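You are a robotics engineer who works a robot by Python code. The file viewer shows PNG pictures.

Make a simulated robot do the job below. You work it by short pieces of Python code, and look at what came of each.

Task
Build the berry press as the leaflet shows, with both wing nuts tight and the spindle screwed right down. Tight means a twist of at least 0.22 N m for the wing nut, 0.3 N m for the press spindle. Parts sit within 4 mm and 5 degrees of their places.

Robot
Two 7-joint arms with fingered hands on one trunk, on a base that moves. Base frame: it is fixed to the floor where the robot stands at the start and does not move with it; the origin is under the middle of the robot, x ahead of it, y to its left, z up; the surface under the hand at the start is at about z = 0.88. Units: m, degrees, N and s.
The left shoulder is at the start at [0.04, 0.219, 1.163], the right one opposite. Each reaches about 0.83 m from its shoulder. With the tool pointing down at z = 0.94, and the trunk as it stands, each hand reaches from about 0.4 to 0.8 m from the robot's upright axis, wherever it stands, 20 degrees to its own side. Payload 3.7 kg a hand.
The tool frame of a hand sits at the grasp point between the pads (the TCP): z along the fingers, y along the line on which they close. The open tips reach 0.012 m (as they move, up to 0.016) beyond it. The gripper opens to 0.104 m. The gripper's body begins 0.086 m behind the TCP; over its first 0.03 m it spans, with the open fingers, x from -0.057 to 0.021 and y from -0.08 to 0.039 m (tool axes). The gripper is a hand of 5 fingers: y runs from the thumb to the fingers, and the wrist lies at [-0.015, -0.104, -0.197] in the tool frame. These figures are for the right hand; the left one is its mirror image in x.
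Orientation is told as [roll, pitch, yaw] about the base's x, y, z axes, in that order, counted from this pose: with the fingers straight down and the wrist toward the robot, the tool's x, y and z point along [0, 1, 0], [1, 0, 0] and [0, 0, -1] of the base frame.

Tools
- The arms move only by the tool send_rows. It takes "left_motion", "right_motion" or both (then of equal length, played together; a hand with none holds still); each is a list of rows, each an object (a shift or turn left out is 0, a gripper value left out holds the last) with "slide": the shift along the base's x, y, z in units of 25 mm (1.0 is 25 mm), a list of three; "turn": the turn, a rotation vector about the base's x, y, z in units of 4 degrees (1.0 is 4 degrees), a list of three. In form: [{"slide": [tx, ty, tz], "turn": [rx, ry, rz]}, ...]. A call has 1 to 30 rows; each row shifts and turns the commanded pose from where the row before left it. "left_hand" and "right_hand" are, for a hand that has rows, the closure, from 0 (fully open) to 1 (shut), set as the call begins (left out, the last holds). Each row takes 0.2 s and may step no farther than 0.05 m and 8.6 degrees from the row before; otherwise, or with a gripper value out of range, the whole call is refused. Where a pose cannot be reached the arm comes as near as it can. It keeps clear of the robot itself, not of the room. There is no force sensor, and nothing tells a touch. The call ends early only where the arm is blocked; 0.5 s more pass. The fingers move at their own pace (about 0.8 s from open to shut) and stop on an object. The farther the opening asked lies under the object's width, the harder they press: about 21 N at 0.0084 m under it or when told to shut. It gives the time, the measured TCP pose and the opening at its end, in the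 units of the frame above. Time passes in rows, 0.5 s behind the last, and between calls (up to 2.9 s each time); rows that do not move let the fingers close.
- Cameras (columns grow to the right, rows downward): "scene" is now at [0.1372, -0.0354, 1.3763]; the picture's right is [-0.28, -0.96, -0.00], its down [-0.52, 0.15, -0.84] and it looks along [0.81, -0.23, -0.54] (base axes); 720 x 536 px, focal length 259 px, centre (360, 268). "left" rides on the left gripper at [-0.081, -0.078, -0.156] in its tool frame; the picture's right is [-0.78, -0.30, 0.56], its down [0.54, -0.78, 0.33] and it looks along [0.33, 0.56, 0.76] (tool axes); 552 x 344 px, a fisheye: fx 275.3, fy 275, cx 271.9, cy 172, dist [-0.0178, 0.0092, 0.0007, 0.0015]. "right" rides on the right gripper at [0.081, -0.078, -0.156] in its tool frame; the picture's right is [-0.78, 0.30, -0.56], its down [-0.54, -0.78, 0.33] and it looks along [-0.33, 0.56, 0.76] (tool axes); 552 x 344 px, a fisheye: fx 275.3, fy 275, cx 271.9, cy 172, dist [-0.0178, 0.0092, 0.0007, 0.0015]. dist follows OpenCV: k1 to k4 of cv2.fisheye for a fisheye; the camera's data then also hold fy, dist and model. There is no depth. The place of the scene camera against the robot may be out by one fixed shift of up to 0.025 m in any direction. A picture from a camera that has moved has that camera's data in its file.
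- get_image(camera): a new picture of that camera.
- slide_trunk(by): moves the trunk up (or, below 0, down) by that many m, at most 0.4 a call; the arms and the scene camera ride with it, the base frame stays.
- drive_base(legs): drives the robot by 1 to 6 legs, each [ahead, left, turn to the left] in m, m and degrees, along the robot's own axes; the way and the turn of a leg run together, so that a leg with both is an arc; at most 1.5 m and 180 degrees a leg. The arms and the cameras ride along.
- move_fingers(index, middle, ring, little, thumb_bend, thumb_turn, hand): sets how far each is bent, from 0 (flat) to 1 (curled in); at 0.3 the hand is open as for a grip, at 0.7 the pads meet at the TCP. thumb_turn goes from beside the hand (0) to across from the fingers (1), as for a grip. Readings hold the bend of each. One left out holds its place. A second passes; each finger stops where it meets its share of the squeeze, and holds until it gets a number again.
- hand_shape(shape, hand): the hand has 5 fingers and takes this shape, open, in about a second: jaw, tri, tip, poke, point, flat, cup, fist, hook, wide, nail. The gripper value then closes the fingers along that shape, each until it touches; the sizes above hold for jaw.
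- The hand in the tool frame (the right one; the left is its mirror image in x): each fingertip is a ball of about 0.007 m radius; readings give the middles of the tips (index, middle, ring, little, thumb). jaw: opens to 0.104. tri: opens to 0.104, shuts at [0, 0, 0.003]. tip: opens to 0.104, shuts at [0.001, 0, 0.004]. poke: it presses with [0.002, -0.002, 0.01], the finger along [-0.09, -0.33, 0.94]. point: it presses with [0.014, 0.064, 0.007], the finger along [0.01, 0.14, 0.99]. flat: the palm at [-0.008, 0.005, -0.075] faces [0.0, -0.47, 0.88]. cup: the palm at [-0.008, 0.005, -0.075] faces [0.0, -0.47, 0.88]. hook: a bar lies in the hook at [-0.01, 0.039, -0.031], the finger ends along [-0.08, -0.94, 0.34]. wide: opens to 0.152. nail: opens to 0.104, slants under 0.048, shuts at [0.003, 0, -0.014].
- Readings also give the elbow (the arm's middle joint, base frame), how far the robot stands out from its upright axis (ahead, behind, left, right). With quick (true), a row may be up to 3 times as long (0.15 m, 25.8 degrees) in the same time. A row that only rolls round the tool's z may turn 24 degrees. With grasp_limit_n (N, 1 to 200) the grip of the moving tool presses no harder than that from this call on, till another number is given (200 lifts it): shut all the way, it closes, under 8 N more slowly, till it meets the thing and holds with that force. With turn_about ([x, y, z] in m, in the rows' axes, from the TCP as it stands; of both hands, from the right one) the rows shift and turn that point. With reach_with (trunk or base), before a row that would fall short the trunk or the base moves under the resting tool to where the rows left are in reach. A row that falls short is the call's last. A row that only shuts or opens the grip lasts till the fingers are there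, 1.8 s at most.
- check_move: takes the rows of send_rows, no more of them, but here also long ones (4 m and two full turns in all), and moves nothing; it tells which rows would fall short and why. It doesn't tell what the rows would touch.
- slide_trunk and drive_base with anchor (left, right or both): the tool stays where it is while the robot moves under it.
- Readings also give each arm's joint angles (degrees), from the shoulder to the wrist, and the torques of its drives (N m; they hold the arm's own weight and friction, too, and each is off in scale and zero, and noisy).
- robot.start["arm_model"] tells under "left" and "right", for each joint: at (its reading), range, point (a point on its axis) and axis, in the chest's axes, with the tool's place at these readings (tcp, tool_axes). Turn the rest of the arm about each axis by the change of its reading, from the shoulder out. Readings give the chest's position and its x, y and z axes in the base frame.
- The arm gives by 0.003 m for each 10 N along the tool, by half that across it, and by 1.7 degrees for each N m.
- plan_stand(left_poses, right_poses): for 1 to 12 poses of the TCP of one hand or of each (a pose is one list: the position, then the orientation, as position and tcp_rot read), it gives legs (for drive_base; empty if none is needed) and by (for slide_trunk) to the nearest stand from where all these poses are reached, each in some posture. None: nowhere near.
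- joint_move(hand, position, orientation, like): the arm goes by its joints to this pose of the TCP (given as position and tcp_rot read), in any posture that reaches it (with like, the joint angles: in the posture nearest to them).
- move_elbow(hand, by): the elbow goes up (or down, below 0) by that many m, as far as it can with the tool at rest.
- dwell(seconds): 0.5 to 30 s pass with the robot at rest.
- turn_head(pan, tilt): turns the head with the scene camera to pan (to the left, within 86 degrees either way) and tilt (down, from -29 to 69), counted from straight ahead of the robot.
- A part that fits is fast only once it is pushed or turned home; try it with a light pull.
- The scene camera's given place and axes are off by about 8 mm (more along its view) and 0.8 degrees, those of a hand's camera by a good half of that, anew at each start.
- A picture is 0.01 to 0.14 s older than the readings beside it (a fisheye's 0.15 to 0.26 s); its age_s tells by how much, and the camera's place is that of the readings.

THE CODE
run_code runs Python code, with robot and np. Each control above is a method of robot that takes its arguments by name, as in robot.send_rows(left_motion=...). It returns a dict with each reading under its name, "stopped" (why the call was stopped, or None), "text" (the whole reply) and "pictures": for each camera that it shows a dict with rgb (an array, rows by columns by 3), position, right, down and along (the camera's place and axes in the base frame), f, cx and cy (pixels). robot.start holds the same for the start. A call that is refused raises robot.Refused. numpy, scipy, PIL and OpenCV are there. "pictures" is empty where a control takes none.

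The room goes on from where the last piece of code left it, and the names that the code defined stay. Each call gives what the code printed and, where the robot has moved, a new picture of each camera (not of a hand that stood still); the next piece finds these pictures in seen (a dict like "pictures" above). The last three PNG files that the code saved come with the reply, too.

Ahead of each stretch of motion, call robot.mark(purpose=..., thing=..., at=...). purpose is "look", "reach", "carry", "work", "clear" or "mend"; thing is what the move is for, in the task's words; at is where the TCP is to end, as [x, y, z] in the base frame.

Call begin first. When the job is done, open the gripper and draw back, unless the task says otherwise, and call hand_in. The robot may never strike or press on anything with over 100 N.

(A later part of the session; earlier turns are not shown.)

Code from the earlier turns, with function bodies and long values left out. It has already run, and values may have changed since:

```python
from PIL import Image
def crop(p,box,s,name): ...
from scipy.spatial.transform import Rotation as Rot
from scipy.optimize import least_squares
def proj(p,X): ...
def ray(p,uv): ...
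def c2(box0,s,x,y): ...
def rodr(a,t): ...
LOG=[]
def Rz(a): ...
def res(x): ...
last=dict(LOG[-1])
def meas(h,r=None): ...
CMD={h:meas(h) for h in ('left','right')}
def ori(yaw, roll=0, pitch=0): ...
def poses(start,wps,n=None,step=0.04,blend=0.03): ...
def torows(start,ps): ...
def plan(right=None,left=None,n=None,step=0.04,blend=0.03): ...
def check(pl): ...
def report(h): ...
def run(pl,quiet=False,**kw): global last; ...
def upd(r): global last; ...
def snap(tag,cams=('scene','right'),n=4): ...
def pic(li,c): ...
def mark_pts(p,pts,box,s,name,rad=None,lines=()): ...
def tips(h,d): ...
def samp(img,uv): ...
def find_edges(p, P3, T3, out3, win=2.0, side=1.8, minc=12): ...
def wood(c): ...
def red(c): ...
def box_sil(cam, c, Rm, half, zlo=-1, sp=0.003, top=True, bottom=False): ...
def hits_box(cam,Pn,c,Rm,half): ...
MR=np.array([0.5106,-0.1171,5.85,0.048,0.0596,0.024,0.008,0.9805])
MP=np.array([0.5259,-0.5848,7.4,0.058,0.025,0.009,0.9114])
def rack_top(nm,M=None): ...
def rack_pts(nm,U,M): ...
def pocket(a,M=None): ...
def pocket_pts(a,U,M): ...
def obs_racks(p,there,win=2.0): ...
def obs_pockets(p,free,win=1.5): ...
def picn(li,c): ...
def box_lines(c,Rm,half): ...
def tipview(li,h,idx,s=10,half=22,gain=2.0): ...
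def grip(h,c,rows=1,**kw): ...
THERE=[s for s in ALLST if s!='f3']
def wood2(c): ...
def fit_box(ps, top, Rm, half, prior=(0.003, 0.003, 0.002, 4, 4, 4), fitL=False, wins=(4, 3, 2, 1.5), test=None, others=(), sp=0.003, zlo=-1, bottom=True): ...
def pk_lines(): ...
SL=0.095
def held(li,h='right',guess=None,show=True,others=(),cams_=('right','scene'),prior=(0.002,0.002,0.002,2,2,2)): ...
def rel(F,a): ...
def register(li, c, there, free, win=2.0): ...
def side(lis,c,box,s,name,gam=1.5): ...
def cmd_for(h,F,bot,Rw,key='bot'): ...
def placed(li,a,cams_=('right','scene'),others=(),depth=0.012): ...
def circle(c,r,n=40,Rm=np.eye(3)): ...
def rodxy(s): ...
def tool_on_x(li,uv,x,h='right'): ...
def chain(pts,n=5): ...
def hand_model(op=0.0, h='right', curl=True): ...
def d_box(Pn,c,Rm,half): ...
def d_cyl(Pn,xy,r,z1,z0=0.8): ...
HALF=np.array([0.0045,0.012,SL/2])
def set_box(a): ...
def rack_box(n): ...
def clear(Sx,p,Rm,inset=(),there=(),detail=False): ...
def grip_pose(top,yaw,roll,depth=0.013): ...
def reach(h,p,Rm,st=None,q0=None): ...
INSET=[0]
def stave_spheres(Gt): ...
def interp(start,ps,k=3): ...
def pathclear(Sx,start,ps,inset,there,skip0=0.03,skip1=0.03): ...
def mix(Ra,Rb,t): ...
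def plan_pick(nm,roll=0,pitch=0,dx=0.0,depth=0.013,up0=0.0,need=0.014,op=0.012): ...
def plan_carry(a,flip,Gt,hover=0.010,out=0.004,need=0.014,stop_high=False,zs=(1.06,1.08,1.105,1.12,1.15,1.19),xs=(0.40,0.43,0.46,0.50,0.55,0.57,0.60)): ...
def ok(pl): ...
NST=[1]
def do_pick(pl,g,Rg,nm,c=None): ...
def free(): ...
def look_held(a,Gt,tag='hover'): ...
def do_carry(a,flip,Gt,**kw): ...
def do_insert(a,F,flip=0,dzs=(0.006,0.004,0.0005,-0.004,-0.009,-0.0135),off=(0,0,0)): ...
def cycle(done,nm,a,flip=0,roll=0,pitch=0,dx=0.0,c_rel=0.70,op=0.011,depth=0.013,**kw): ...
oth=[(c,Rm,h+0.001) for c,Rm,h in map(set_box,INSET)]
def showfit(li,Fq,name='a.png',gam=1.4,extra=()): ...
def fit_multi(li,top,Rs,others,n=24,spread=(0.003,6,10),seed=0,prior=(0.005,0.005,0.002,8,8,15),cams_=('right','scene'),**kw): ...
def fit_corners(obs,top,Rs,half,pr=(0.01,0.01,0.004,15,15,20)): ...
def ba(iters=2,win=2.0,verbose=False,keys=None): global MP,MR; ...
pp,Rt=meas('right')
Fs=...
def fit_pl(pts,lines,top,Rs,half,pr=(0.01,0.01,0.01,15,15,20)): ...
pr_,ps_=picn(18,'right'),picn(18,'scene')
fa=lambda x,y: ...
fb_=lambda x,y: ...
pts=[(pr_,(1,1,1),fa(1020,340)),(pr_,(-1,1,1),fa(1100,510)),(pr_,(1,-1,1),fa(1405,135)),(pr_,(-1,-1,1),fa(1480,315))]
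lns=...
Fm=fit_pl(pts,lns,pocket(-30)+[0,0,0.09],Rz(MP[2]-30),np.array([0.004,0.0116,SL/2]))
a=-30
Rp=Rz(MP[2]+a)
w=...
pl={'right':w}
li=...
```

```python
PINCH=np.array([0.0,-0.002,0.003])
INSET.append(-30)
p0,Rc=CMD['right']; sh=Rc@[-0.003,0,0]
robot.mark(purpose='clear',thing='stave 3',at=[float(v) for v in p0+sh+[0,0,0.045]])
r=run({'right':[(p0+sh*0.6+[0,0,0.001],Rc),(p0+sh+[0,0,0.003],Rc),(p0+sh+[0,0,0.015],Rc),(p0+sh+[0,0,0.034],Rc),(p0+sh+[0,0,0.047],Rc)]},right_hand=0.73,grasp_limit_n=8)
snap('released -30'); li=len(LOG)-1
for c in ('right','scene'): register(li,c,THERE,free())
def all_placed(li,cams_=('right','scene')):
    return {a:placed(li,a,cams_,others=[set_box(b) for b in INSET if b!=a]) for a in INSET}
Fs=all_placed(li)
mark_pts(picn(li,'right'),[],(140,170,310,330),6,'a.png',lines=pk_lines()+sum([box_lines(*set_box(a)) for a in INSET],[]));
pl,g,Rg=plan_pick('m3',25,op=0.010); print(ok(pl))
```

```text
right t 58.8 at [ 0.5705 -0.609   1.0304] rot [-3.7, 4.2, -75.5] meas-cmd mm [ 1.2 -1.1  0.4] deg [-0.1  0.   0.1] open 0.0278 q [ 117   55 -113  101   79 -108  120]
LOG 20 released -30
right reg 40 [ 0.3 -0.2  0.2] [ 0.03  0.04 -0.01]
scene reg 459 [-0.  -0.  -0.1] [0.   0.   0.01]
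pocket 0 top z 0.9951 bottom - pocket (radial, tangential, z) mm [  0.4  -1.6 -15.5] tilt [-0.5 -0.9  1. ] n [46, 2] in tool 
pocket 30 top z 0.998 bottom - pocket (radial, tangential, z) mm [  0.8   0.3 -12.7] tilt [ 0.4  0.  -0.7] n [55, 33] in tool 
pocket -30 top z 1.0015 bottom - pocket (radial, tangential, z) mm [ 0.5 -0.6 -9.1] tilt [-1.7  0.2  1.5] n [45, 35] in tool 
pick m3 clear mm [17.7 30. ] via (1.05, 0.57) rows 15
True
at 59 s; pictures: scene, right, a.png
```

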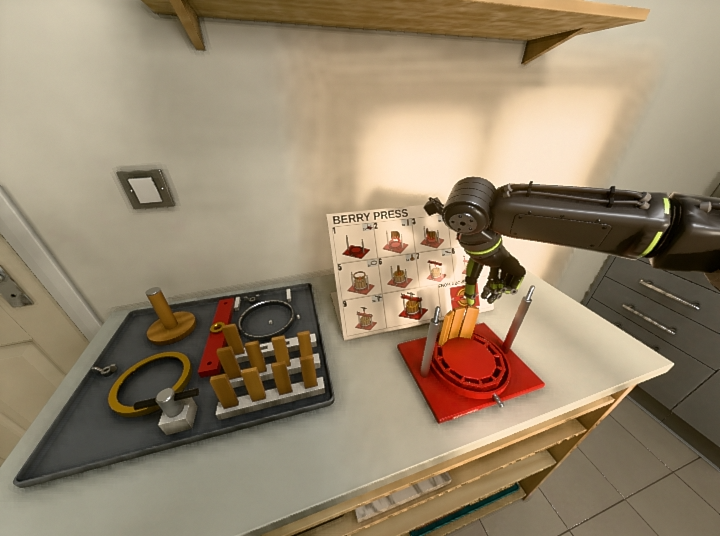

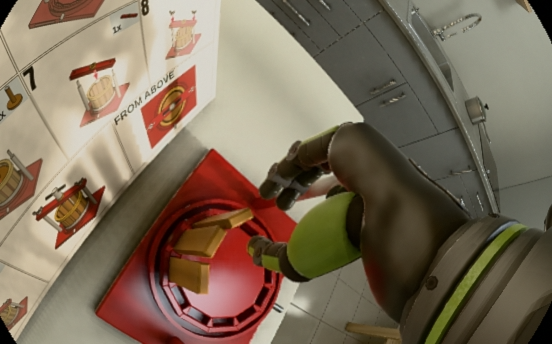

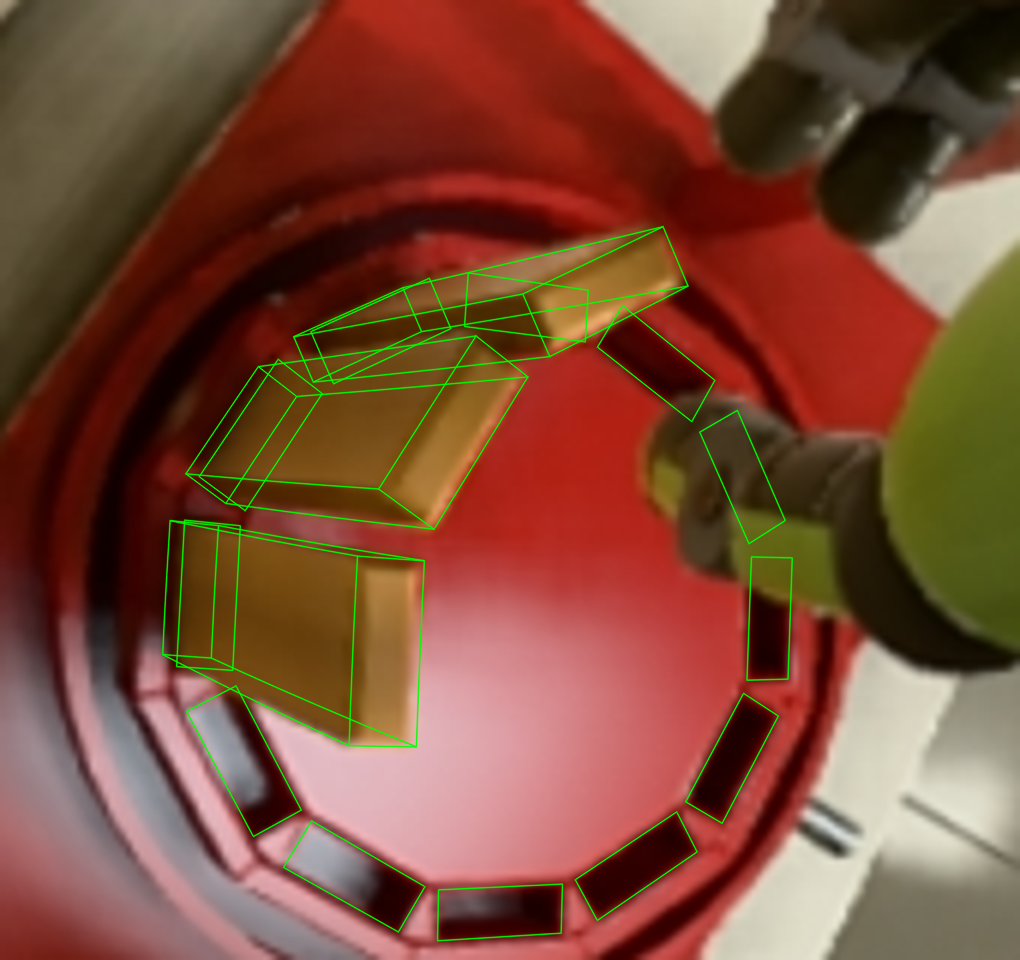

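```python
Gt=do_pick(pl,g,Rg,'m3')
if Gt is not None:
    GT=Gt; snap('grip m3',('right',)); side([-2,-1],'right',(190,170,320,290),6,'b.png',1.5)
    F=do_carry(-60,0,Gt)
```

```text
right t 62.9 at [ 0.5843 -0.25    0.9728] rot [-25.1, -0.2, 5.9] meas-cmd mm [1.8 0.8 0.9] deg [-0.1 -0.2 -0.2] open 0.0278 q [ 109    3 -113   90   69  -87   80]
right t 64.8 at [ 0.5842 -0.2499  0.9727] rot [-25.1, -0.2, 5.9] meas-cmd mm [1.7 0.9 0.8] deg [-0.1 -0.2 -0.2] open 0.004 q [ 109    3 -113   90   69  -87   80]
tips [[0.0091, 0.0063, 0.0045], [-0.0088, 0.0066, 0.0029], [0.0004, -0.0127, 0.0029]] bend [0.7, 0.7, 0.98, 0.99, 0.66, 1.0]
LOG 22 grip m3
carry -60 clear mm [ 6.6 21.1] via (1.02, 1.105, 0.57) rows 18
right t 69.1 at [ 0.5617 -0.635   1.0104] rot [-25.2, 0.1, -52.2] meas-cmd mm [-0.8 -0.8  0. ] deg [-0.   0.2  0.3] open 0.004 q [ 125   47 -133  100   78 -101   94]
tips [[0.0091, 0.0063, 0.0045], [-0.0088, 0.0065, 0.0044], [0.0004, -0.0127, 0.0029]]
LOG 23 hover -60
right reg 101 [0.8 0.  0.3] [ 0.02  0.08 -0.02]
scene reg 416 [ 0.1 -0.   0.1] [-0.01 -0.01  0.  ]
bottom - pocket (radial, tangential, z) mm [-0.4 -0.5 10.4] tilt [0.  3.1 4.7] n [42, 72] in tool [-4.8 -1.4 -9.3]
planned in tool [-5.5 -2.  -8.8] sd [0.2 0.3 0.3] [0.3 0.3 0.7] elbow [0.3494, -0.7067, 1.2814]
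at 69 s; pictures: scene, right, b.png, a.png
```

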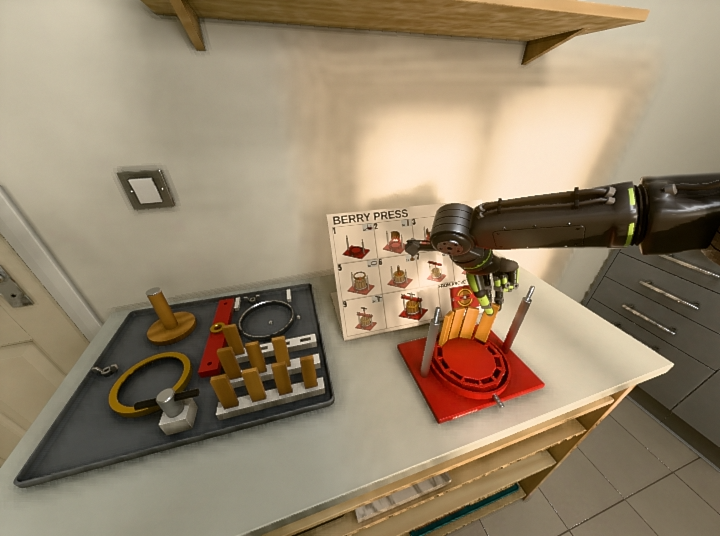

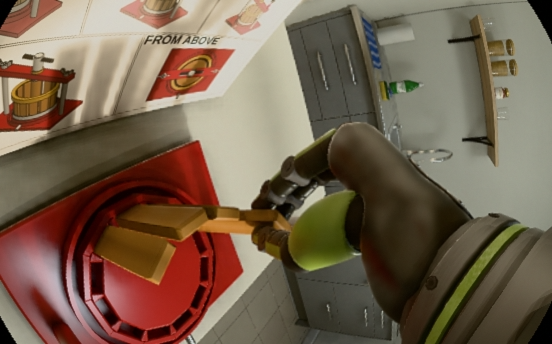

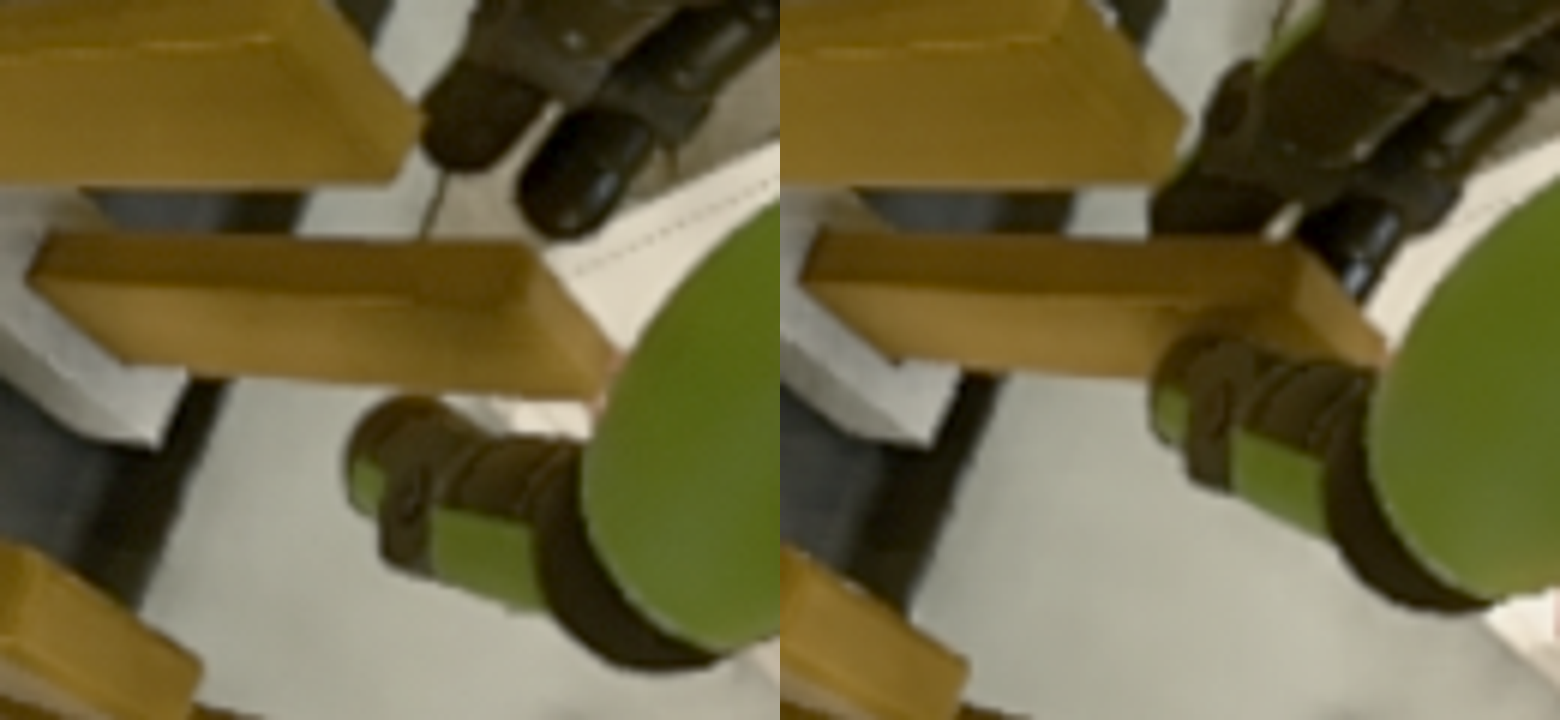

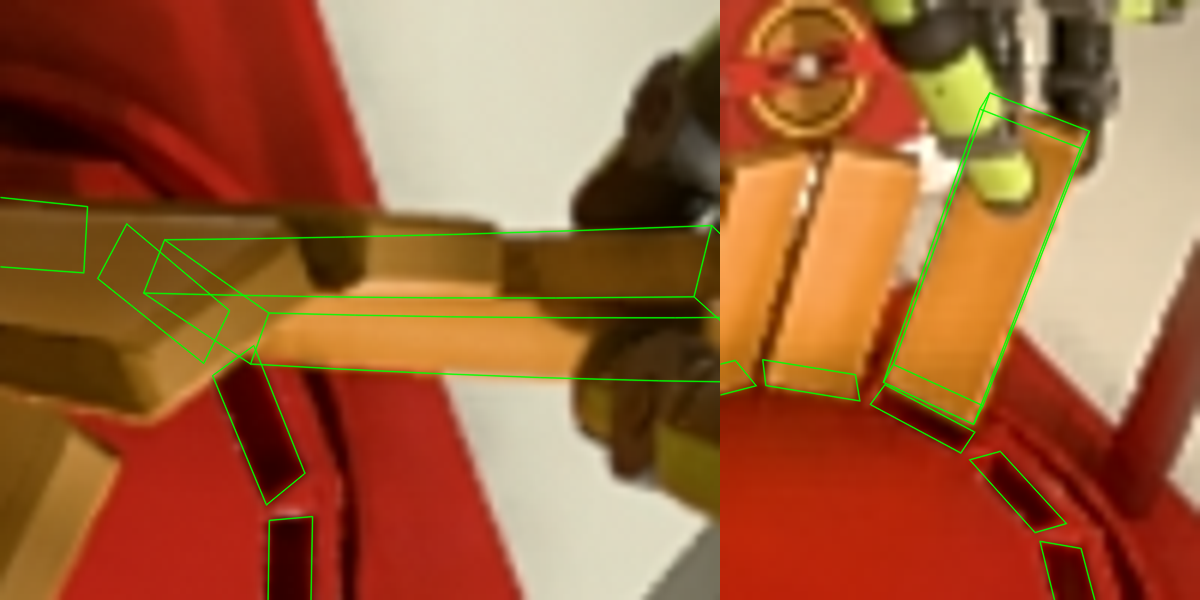

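```python
side([22,23],'right',(200,195,305,255),8.5,'b.png',1.7)
print(F['tool'][1][:,0])
ims=[]
for li,Fq in ((22,dict(c=rack_box('m3')[0],R=rack_box('m3')[1],half=HALF)),(23,F)):
    p=dict(picn(li,'right')); p['rgb']=(255*(p['rgb']/255.)**(1/1.7)).astype(np.uint8)
    ims.append(mark_pts(p,[],(200,195,305,255),8.5,None,lines=box_lines(Fq['c'],Fq['R'],Fq['half'])))
Image.fromarray(np.hstack(ims)).save('a.png')
crop(picn(23,'scene'),(460,300,510,360),16,'c.png')
```

```text
[0.092  0.9956 0.0149]
at 69 s; pictures: b.png, a.png, c.png
```

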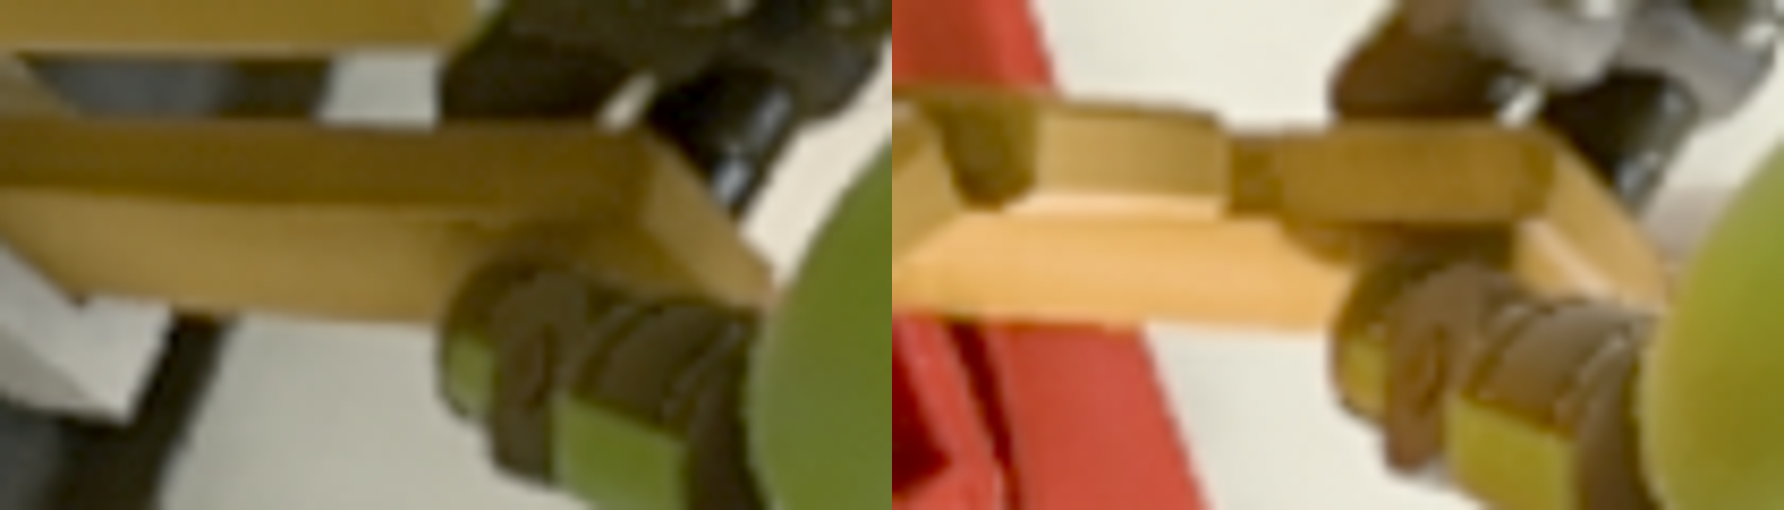

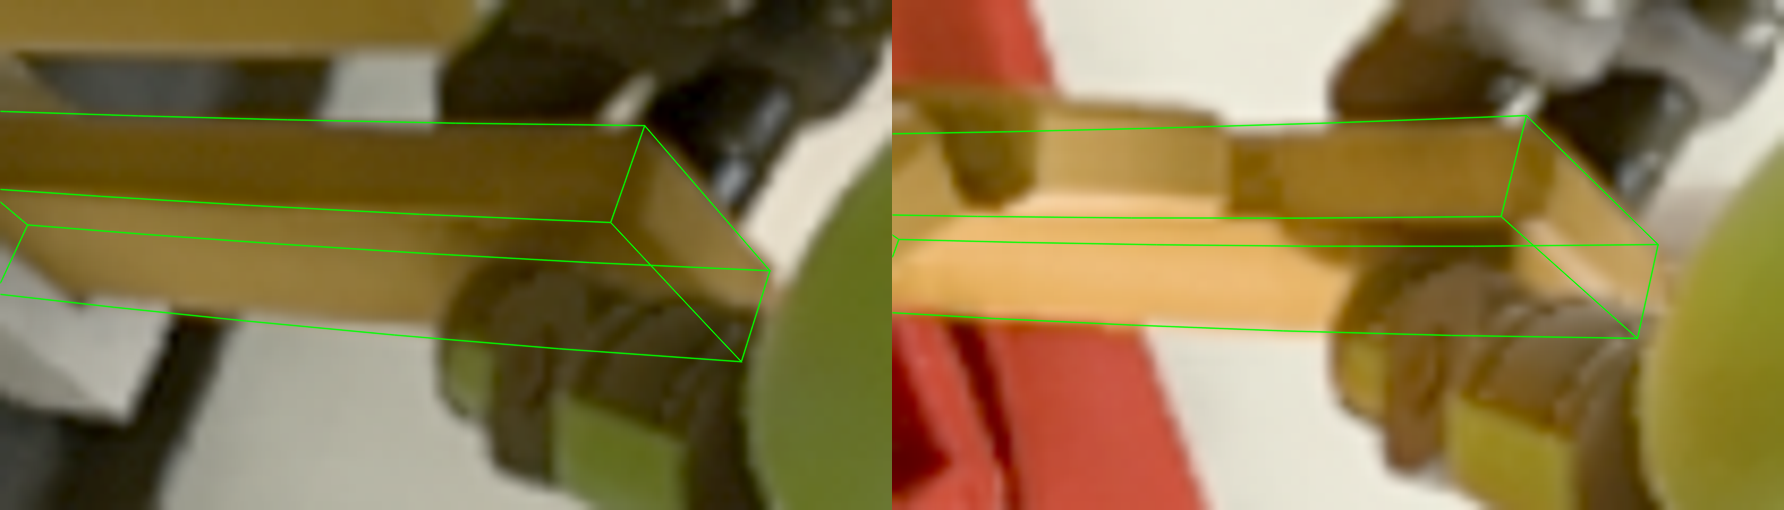

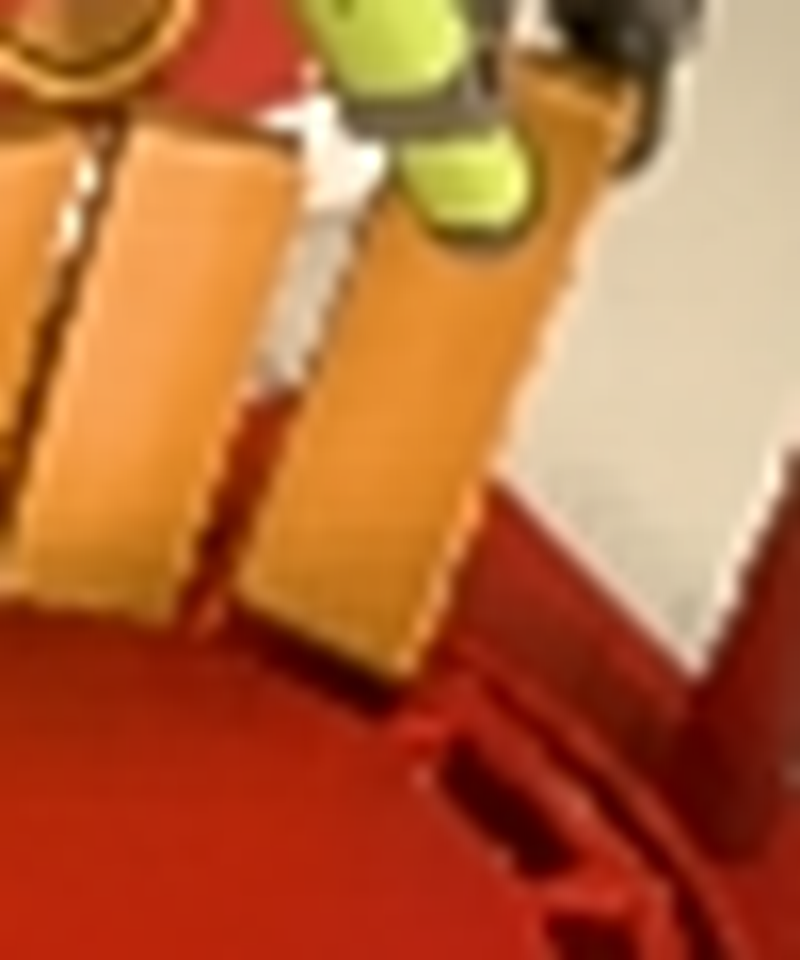

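```python
def fit_box(ps,top,Rm,half,prior=(0.003,0.003,0.002,4,4,4),fitL=False,wins=(4,3,2,1.5),test=None,others=(),sp=0.003,zlo=-1,bottom=True,axis=None):
    x=np.zeros(7); pr=np.r_[prior[:3],np.radians(prior[3:]),0.01 if fitL else 1e-6]
    def pose(x):
        R2=Rm@Rot.from_rotvec(x[3:6]).as_matrix(); h=half+[0,0,x[6]/2]; return top+Rm@x[:3]-R2[:,2]*h[2],R2,h
    for win in wins:
        c,R2,h=pose(x); E=[]
        for p in ps:
            U,T,O=box_sil(p['position'],c,R2,h,zlo=zlo,sp=sp,bottom=bottom)
            tp=np.abs(U[:,2])>0.999; U[tp]*=[1-0.0004/h[0],1-0.0004/h[1],1-0.0003/h[2]]   # bevelled ends
            P3=c+(U*h)@R2.T
            tg,nn,ci,co,ok=find_edges(p,P3,T@R2.T,O@R2.T,win if p.get('model') else min(win,2.5),minc=8)
            ok&=wood2(ci)&~wood2(co) if test is None else test(ci,co)
            for o in others: ok&=~hits_box(p['position'],P3,*o)
            E.append((p,U[ok],tg[ok],nn[ok]))
        def rs(x):
            c,R2,h=pose(x); out=[x/pr,[0 if axis is None else (R2[:,0]@axis)/0.008]]
            for p,U,tg,nn in E:
                if len(U):
                    rr=np.sum((proj(p,c+(U*h)@R2.T)-tg)*nn,1); out.append(0.6*np.sign(rr)*np.sqrt(np.log1p((rr/max(0.5,win/4))**2)))
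            return np.concatenate(out)
        s=least_squares(rs,x,x_scale=pr); x=s.x
    c,R2,h=pose(x); sd=np.sqrt(np.diag(np.linalg.inv(s.jac.T@s.jac)))
    return dict(top=c+R2[:,2]*h[2],bot=c-R2[:,2]*h[2],c=c,R=R2,half=h,n=[len(e[1]) for e in E],sd=sd,med=np.median(np.abs(s.fun[8:])) if len(s.fun)>8 else 9)
HF=np.array([0.0043,0.0119,SL/2])
def look_held(a,Gt,tag='hover',li=None,n=6):
    if li is None:
        snap('%s %d'%(tag,a)); li=len(LOG)-1
        for c in ('right','scene'): register(li,c,THERE,[b for b in free() if b!=a])
    pp,Rt=meas('right',LOG[li]); ps=[picn(li,'right'),picn(li,'scene')]; oth=[(c,Rm,h+0.001) for c,Rm,h in map(set_box,INSET)]; out=[]
    for tx,ty in ((0,0),(0,3),(0,-3),(2,2),(-2,2),(0,6))[:n]:
        f=fit_box(ps,pp+Rt@Gt[0],Rt@Gt[1]@Rot.from_rotvec(np.radians([tx,ty,0])).as_matrix(),HF,prior=(0.002,0.0015,0.001,2.5,3,2.5),others=oth,axis=Rt[:,0]); out.append((sum(f['n'])/(1+f['med']),f))
    out.sort(key=lambda o:-o[0]); F=out[0][1]; F['tool']=(Rt.T@(F['top']-pp),Rt.T@F['R']); F['cmd']=CMD['right']
    rel(F,a); print('spread of starts mm',np.round([np.linalg.norm(o[1]['bot']-F['bot'])*1000 for o in out],1),'planned',np.round(Gt[0]*1000,1),'elbow',last['right_elbow'])
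    ims=[]; lines=box_lines(F['c'],F['R'],F['half'])+pk_lines()
    for p in ps:
        p=dict(p); p['rgb']=(255*(p['rgb']/255.)**(1/1.3)).astype(np.uint8); u,v=np.round(proj(p,F['c']+[0,0,0.003])[0]).astype(int)
        ims.append(mark_pts(p,[],(u-65,v-43,u+65,v+43),7,None,lines=lines)[:600] if p.get('model') else mark_pts(p,[],(u-26,v-37,u+26,v+38),8,None,lines=lines))
    Image.fromarray(np.hstack(ims)).save('a.png'); return F
F=look_held(-60,GT,li=23)
```

```text
bottom - pocket (radial, tangential, z) mm [ 0.6 -0.3 10.9] tilt [ 0.1  2.7 -0.7] n [40, 73] in tool [-5.2 -1.1 -9.7]
spread of starts mm [0.  1.6 0.2 0.5 1.  1.1] planned [-5.5 -2.  -8.8] elbow [0.3494, -0.7067, 1.2814]
at 69 s; pictures: a.png
```

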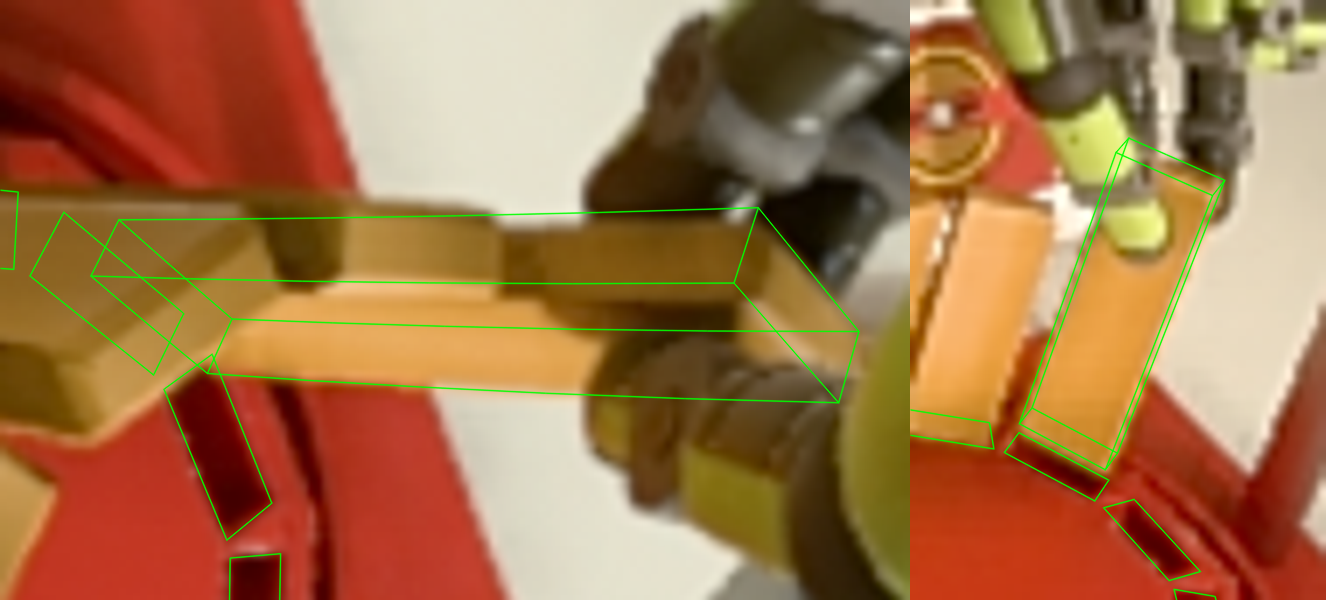

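```python
ims=[]
for li in (21,22):
    register(li,'right',[s for s in THERE],[])
    p=dict(picn(li,'right')); p['rgb']=(255*(p['rgb']/255.)**(1/1.7)).astype(np.uint8)
    ims.append(mark_pts(p,[],(185,195,305,255),12,None,lines=box_lines(rack_box('m3')[0],rack_box('m3')[1],HF)))
Image.fromarray(np.vstack(ims)).save('a.png')
```

```text
right reg 252 [-1.3  0.2  0.5] [ 0.06 -0.11 -0.16]
right reg 240 [0.  0.2 0.7] [ 0.04 -0.06 -0.11]
at 69 s; pictures: a.png
```

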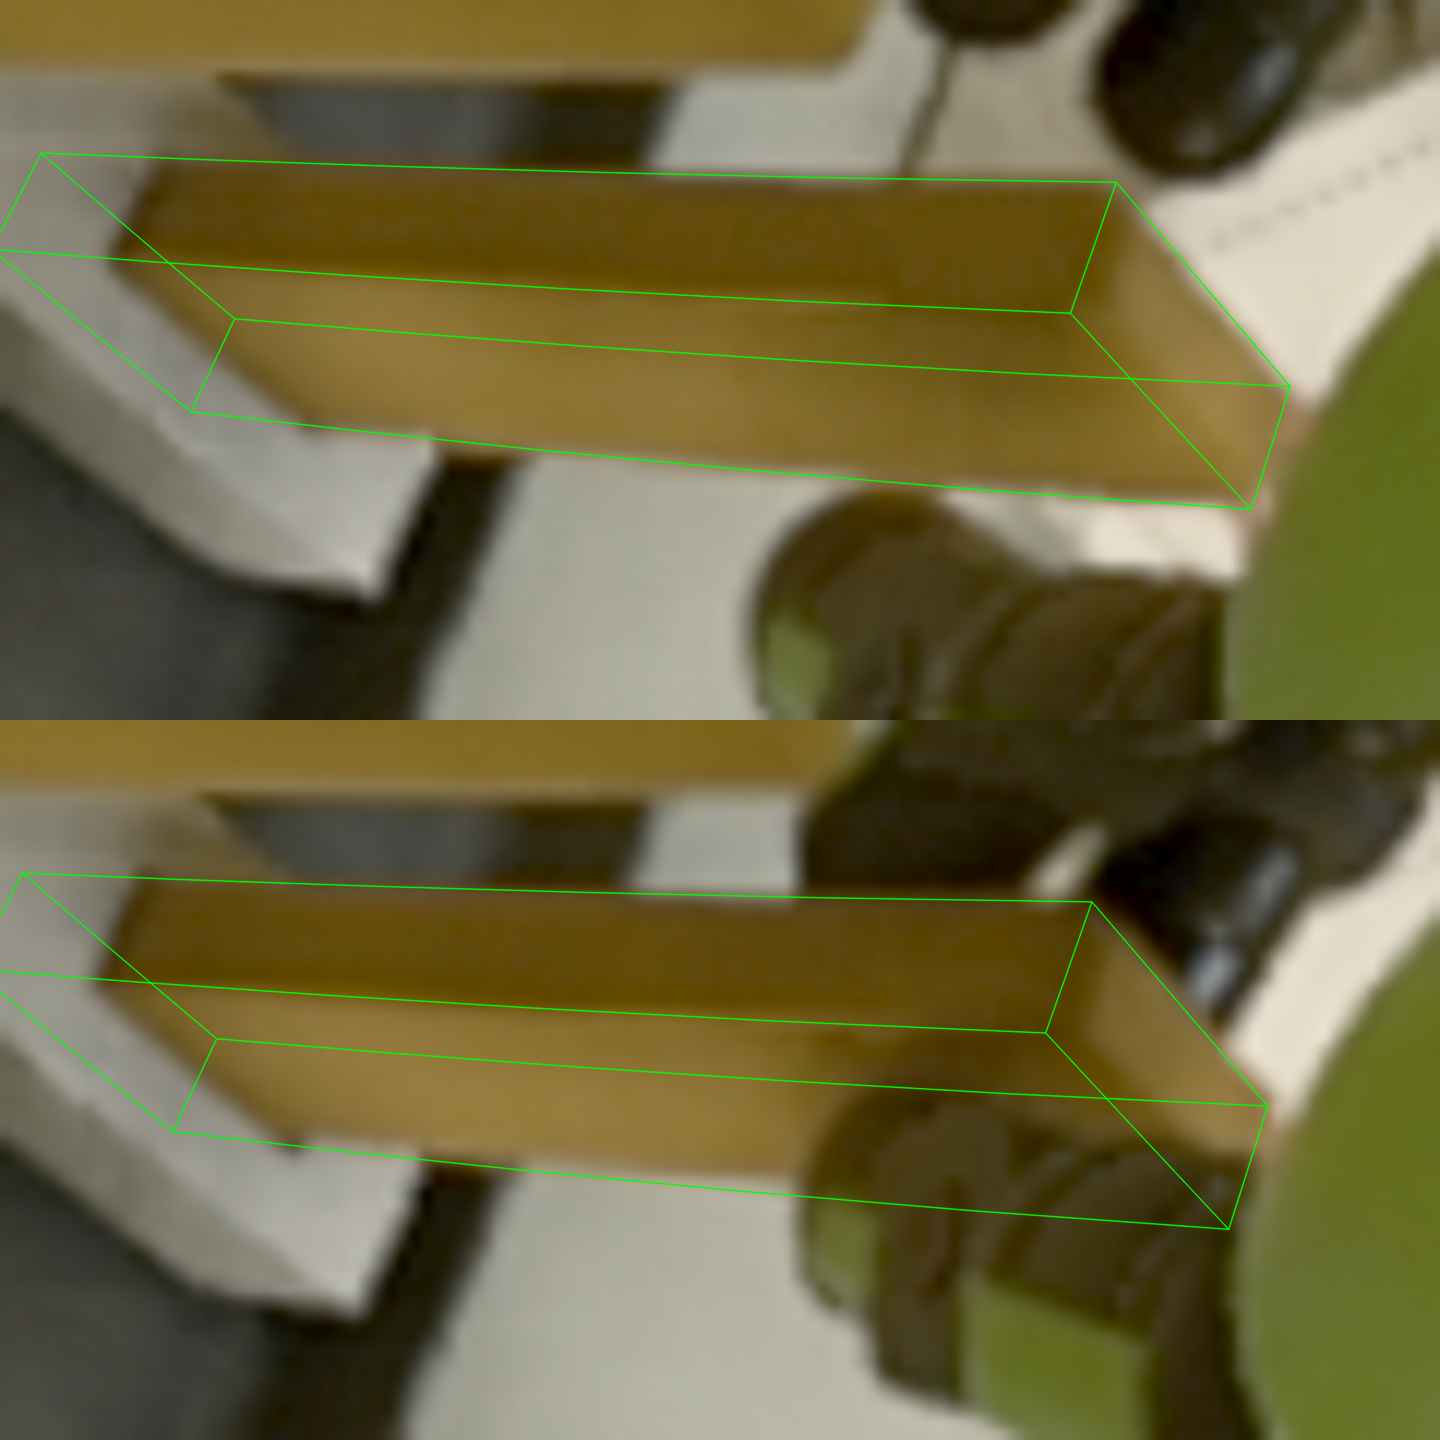

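```python
def box_inner(cam,c,Rm,half,zlo=-1,sp=0.003):
    cl=Rm.T@(cam-c); U=[];T=[];O=[]
    for sa in (-1,1):
        for sb in (-1,1):
            if sa*cl[0]>half[0]+0.015 and sb*cl[1]>half[1]+0.015:
                for w in np.linspace(zlo+0.05,0.93,int((1-zlo)*half[2]/sp)): U.append([sa*0.95,sb*0.985,w]);T.append([0,0,1.]);O.append([sa,-sb,0.])
    return np.array(U).reshape(-1,3),np.array(T).reshape(-1,3),np.array(O).reshape(-1,3)
def fit_box(ps,top,Rm,half,prior=(0.003,0.003,0.002,4,4,4),fitL=False,wins=(4,3,2,1.5),test=None,others=(),sp=0.003,zlo=-1,bottom=True,axis=None):
    x=np.zeros(7); pr=np.r_[prior[:3],np.radians(prior[3:]),0.01 if fitL else 1e-6]
    def pose(x):
        R2=Rm@Rot.from_rotvec(x[3:6]).as_matrix(); h=half+[0,0,x[6]/2]; return top+Rm@x[:3]-R2[:,2]*h[2],R2,h
    for win in wins:
        c,R2,h=pose(x); E=[]
        for p in ps:
            hand=bool(p.get('model'))
            U,T,O=box_sil(p['position'],c,R2,h,zlo=zlo,sp=sp*(0.6 if hand else 1),bottom=bottom)
            tp=np.abs(U[:,2])>0.999; U[tp]*=[1-0.0003/h[0],1-0.0003/h[1],1-0.0002/h[2]]
            inn=np.zeros(len(U),bool)
            if hand and test is None:
                U2,T2,O2=box_inner(p['position'],c,R2,h,zlo,sp); U=np.r_[U,U2];T=np.r_[T,T2];O=np.r_[O,O2]; inn=np.r_[inn,np.ones(len(U2),bool)]
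            P3=c+(U*h)@R2.T
            tg,nn,ci,co,ok=find_edges(p,P3,T@R2.T,O@R2.T,win if hand else min(win,2.5),minc=8)
            ok&=wood2(ci)&(wood2(co)==inn) if test is None else test(ci,co)
            for o in others: ok&=~hits_box(p['position'],P3,*o)
            E.append((p,U[ok],tg[ok],nn[ok]))
        def rs(x):
            c,R2,h=pose(x); out=[x/pr,[0 if axis is None else (R2[:,0]@axis)/0.05]]
            for p,U,tg,nn in E:
                if len(U):
                    rr=np.sum((proj(p,c+(U*h)@R2.T)-tg)*nn,1); out.append((0.6 if p.get('model') else 0.5)*np.sign(rr)*np.sqrt(np.log1p((rr/max(0.5,win/3))**2)))
            return np.concatenate(out)
        s=least_squares(rs,x,x_scale=pr); x=s.x
    c,R2,h=pose(x); sd=np.sqrt(np.diag(np.linalg.inv(s.jac.T@s.jac)))
    return dict(top=c+R2[:,2]*h[2],bot=c-R2[:,2]*h[2],c=c,R=R2,half=h,n=[len(e[1]) for e in E],sd=sd,med=np.median(np.abs(s.fun[8:])) if len(s.fun)>8 else 9)
F=look_held(-60,GT,li=23)
```

```text
bottom - pocket (radial, tangential, z) mm [-0.1 -0.2 11.1] tilt [0.7 3.1 2.5] n [75, 78] in tool [-6.  -1.1 -9.5]
spread of starts mm [0.  0.4 0.3 0.5 0.1 0.1] planned [-5.5 -2.  -8.8] elbow [0.3494, -0.7067, 1.2814]
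at 69 s; pictures: a.png
```

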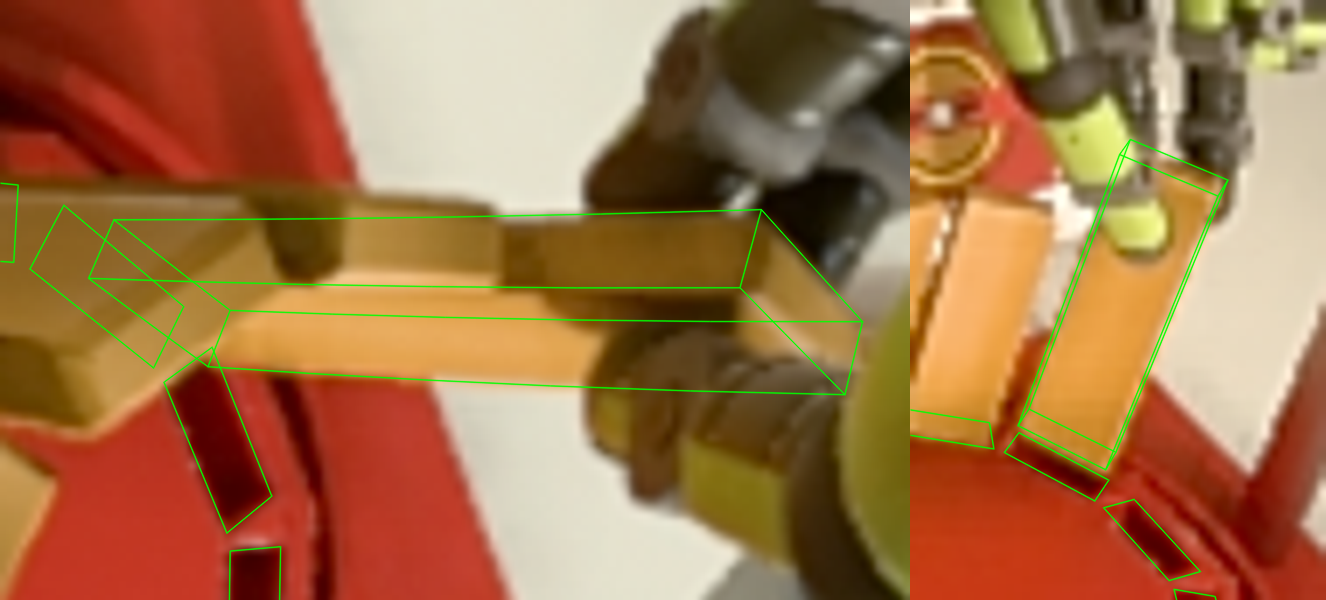

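```python
def do_insert(a,F,flip=0,dzs=(0.006,0.003,0.0,-0.004,-0.009,-0.013),off=(0,0,0),dyaw=0):
    Rw=Rz(MP[2]+a+flip+dyaw); o=Rz(MP[2]+a)@np.array(off,float); li0=len(LOG)-1
    w=[cmd_for('right',F,pocket(a)+o+[0,0,dz],Rw) for dz in dzs]
    assert np.linalg.norm(w[0][0]-CMD['right'][0])<0.02 and np.allclose(F['cmd'][0],CMD['right'][0])
    cl=clear(hand_model(0),*w[-1],INSET,(),True); print('hand clearance',cl)
    if cl['rod']<0.5 or not ok({'right':w}): return None
    robot.mark(purpose='carry',thing='stave %d'%NST[0],at=[float(v) for v in w[-1][0]])
    r=run({'right':w}); print('tips',[last['right_fingertips'][i] for i in (0,1,4)],'tq',last['right_joint torques'])
    snap('in %d'%a); li=len(LOG)-1
    for c in ('right','scene'): register(li,c,THERE,[b for b in free() if b!=a])
    Fx=placed(li,a,others=[(c,Rm,h+0.001) for c,Rm,h in map(set_box,INSET)]); ims=[]
    for l,ln in ((li0,[]),(li,box_lines(*set_box(a)))):
        p=dict(picn(l,'right')); p['rgb']=(255*(p['rgb']/255.)**(1/1.4)).astype(np.uint8); ims.append(mark_pts(p,[],(195,180,305,280),6,None,lines=ln))
    p=picn(li,'scene'); u,v=np.round(proj(p,set_box(a)[0])[0]).astype(int); ims.append(mark_pts(p,[],(u-26,v-37,u+26,v+38),8,None,lines=ln))
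    Image.fromarray(np.hstack(ims)).save('a.png'); return Fx
Fx=do_insert(-60,F,dyaw=-0.6)
```

```text
hand clearance {'rod': np.float64(26.4), 'set': np.float64(5.6), 'rack': 1000, 'leaf': np.float64(89.7)}
right t 70.5 at [ 0.5606 -0.6316  0.9871] rot [-26.0, -3.0, -55.4] meas-cmd mm [-0.2 -1.5  0.6] deg [-0.1  0.3  0.2] open 0.0041 q [ 121   45 -134  100   77 -102  100]
tips [[0.0091, 0.0063, 0.0045], [-0.0088, 0.0065, 0.0044], [0.0004, -0.0127, 0.0029]] tq [11.73, -3.55, 4.98, -1.59, -0.39, -0.27, 0.07]
LOG 24 in -60
right reg 81 [ 1.3 -0.1 -0.6] [ 0.01  0.1  -0.07]
scene reg 416 [ 0.  -0.   0.2] [-0.   -0.01  0.01]
pocket -60 top z 1.0011 bottom - pocket (radial, tangential, z) mm [-0.4  0.5 -9.6] tilt [ 0.6 -0.1 -0.1] n [32, 48] in tool
at 70 s; pictures: scene, right, a.png
```

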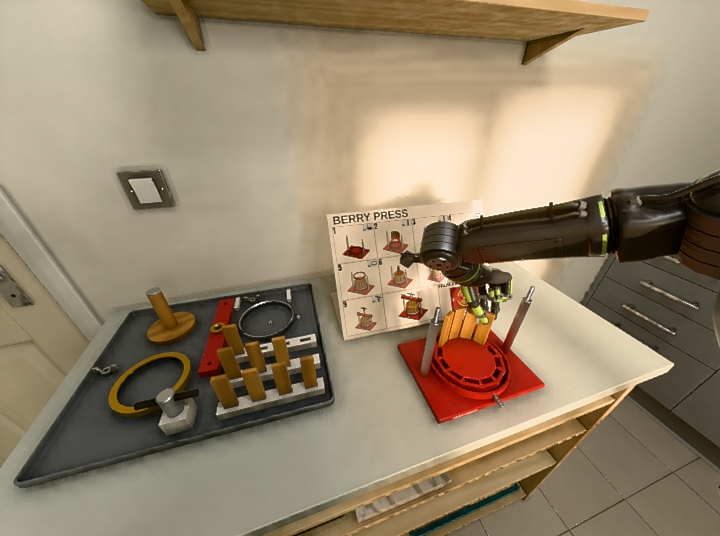

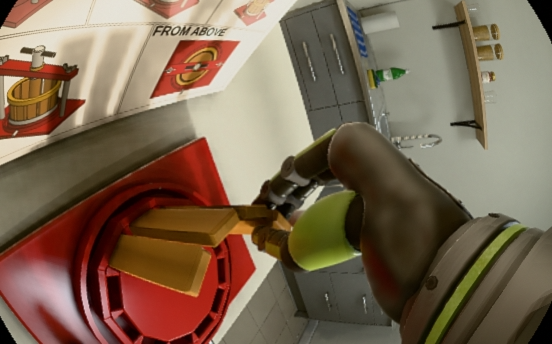

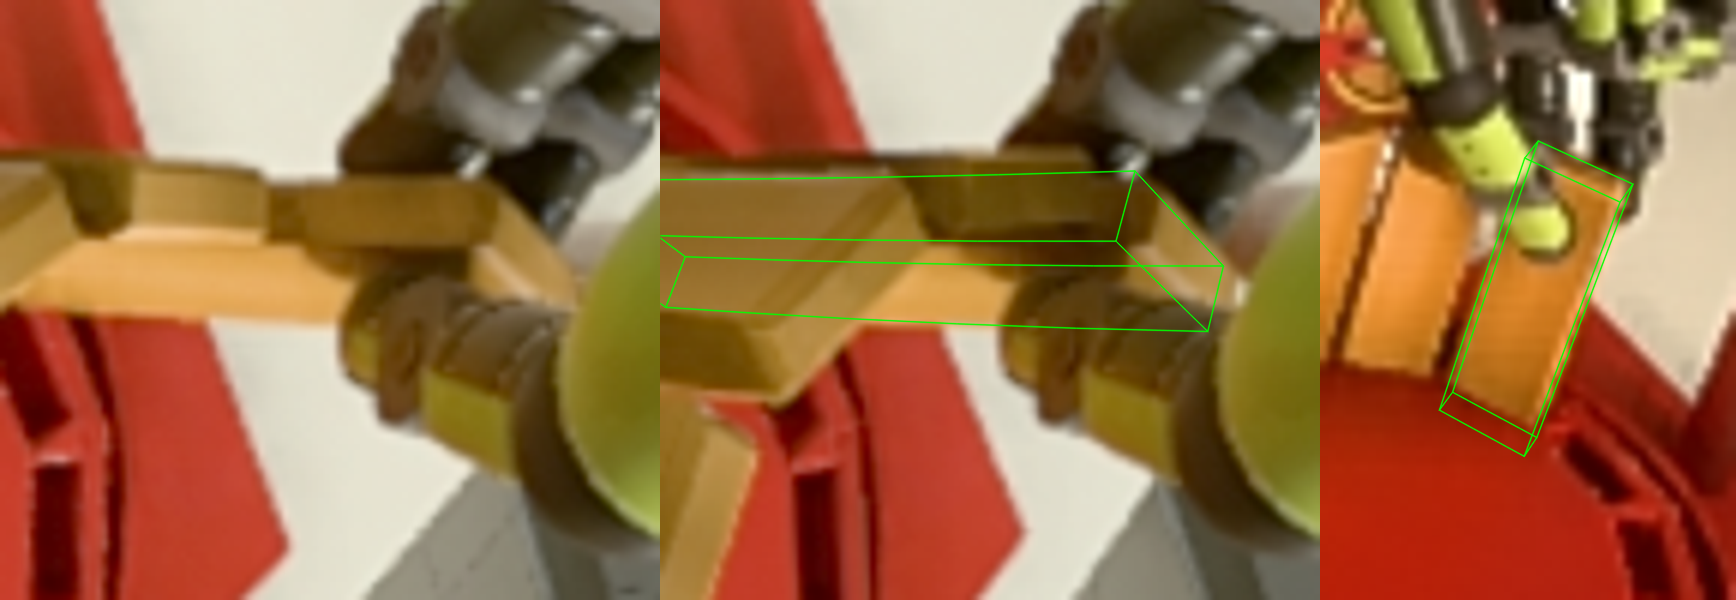

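```python
INSET.append(-60)
_hm=hand_model
def hand_model(op=0.0,h='right',curl=True):
    Sx=_hm(op,'right',curl); S2=_hm(op+0.002,'right',curl); S3=_hm(op-0.001,'right',curl)
    Sx=np.where((S2[:,1]>Sx[:,1])[:,None],S2,np.where((S3[:,1]>Sx[:,1])[:,None],S3,Sx))
    if h=='left': Sx[:,0]*=-1
    return Sx
def chk_seq(h,seq):
    ps=[];a=CMD[h]
    for b in seq: ps+=interp(a,[b],3); a=b
    r=robot.check_move(**{h+'_motion':torows(CMD[h],ps)}); return r['text'].split('\n')[0][:300]
for yw,roll in ((90,-30),(90,-40),(90,-45),(90,-50),(-90,35),(-90,45)):
    Rm=Rz(MP[2]+yw)@rodr(np.array([0,1.,0]),np.radians(-3))@ori(0,roll); p=pocket(90)+[0,0,SL-0.012-0.013]-Rm@PINCH
    print(yw,roll,[clear(hand_model(op),p+[0,0,dz],Rm,INSET,(),True) for op,dz in ((0,0),(0.006,0),(0.006,0.02))])
    Rg=ori(MR[2],roll); g=rack_top('n3')-[0,0,0.013]-Rg@PINCH
    print('    pick',clear(hand_model(0.01),g,Rg,(),[t for t in THERE if t!='n3'],True))
    print('   ',chk_seq('right',[(CMD['right'][0]+[0,0,0.08],CMD['right'][1]),(g+[0,0,0.08],Rg),(g,Rg),(g+[0,0,0.1],Rg),(p+[0.05,0.05,0.12],mix(Rg,Rm,0.8)),(p+[0,0,0.12],Rm),(p,Rm)]))
```

```text
90 -30 [{'rod': np.float64(7.1), 'set': np.float64(8.5), 'rack': 1000, 'leaf': np.float64(95.5)}, {'rod': np.float64(4.3), 'set': np.float64(8.5), 'rack': 1000, 'leaf': np.float64(95.5)}, {'rod': np.float64(4.3), 'set': np.float64(25.6), 'rack': 1000, 'leaf': np.float64(105.2)}]
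    pick {'rod': np.float64(87.9), 'set': 1000, 'rack': np.float64(24.3), 'leaf': np.float64(119.6)}
    every row is in reach
90 -40 [{'rod': np.float64(9.3), 'set': np.float64(1.8), 'rack': 1000, 'leaf': np.float64(61.2)}, {'rod': np.float64(5.9), 'set': np.float64(1.8), 'rack': 1000, 'leaf': np.float64(61.2)}, {'rod': np.float64(5.9), 'set': np.float64(18.7), 'rack': 1000, 'leaf': np.float64(70.9)}]
    pick {'rod': np.float64(59.6), 'set': 1000, 'rack': np.float64(25.0), 'leaf': np.float64(112.4)}
    every row is in reach
90 -45 [{'rod': np.float64(10.3), 'set': np.float64(-0.2), 'rack': 1000, 'leaf': np.float64(44.6)}, {'rod': np.float64(6.5), 'set': np.float64(-0.2), 'rack': 1000, 'leaf': np.float64(44.6)}, {'rod': np.float64(6.5), 'set': np.float64(15.3), 'rack': 1000, 'leaf': np.float64(54.3)}]
    pick {'rod': np.float64(47.3), 'set': 1000, 'rack': np.float64(25.4), 'leaf': np.float64(108.7)}
    right hand would fall short: row 18 (row 18: joint 5, 6 at its end (1 is at the shoulder); short by 0.009 m and 2.0 degrees; another posture of the arm reaches the last pose; with reach_with the robot looks for a place from which the rows are in reach)
90 -50 [{'rod': np.float64(10.9), 'set': np.float64(0.1), 'rack': 1000, 'leaf': np.float64(28.5)}, {'rod': np.float64(6.8), 'set': np.float64(0.1), 'rack': 1000, 'leaf': np.float64(28.5)}, {'rod': np.float64(6.8), 'set': np.float64(11.7), 'rack': 1000, 'leaf': np.float64(38.2)}]
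    pick {'rod': np.float64(37.4), 'set': 1000, 'rack': np.float64(25.8), 'leaf': np.float64(105.0)}
    right hand would fall short: row 17, 18, 19 (row 17: joint 5, 6 at its end (1 is at the shoulder); short by 0.019 m and 5.0 degrees; another posture of the arm reaches the last pose; with reach_with the robot looks for a place from which the rows are in reach)
-90 35 [{'rod': np.float64(6.3), 'set': np.float64(8.4), 'rack': 1000, 'leaf': np.float64(39.8)}, {'rod': np.float64(3.2), 'set': np.float64(8.8), 'rack': 1000, 'leaf': np.float64(39.8)}, {'rod': np.float64(3.2), 'set': np.float64(20.6), 'rack': 1000, 'leaf': np.float64(49.4)}]
    pick {'rod': np.float64(204.5), 'set': 1000, 'rack': np.float64(17.0), 'leaf': np.float64(138.9)}
    right hand would fall short: row 18 (row 18: joint 3, 6 at its end (1 is at the shoulder); short by 0.006 m and 2.0 degrees; another posture of the arm reaches the last pose; with reach_with the robot looks for a place from which the rows are in reach)
-90 45 [{'rod': np.float64(8.7), 'set': np.float64(2.9), 'rack': 1000, 'leaf': np.float64(13.5)}, {'rod': np.float64(4.6), 'set': np.float64(3.4), 'rack': 1000, 'leaf': np.float64(13.5)}, {'rod': np.float64(4.6), 'set': np.float64(17.1), 'rack': 1000, 'leaf': np.float64(23.1)}]
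    pick {'rod': np.float64(209.5), 'set': 1000, 'rack': np.float64(14.8), 'leaf': np.float64(139.8)}
    right hand would fall short: row 15, 16, 17, 18, 19 (row 15: joint 3, 6 at its end (1 is at the shoulder); short by 0.011 m and 4.0 degrees; another posture of the arm reaches the last pose; with reach_with the robot looks for a place from which the rows are in reach)
at 70 s; pictures: scene
```

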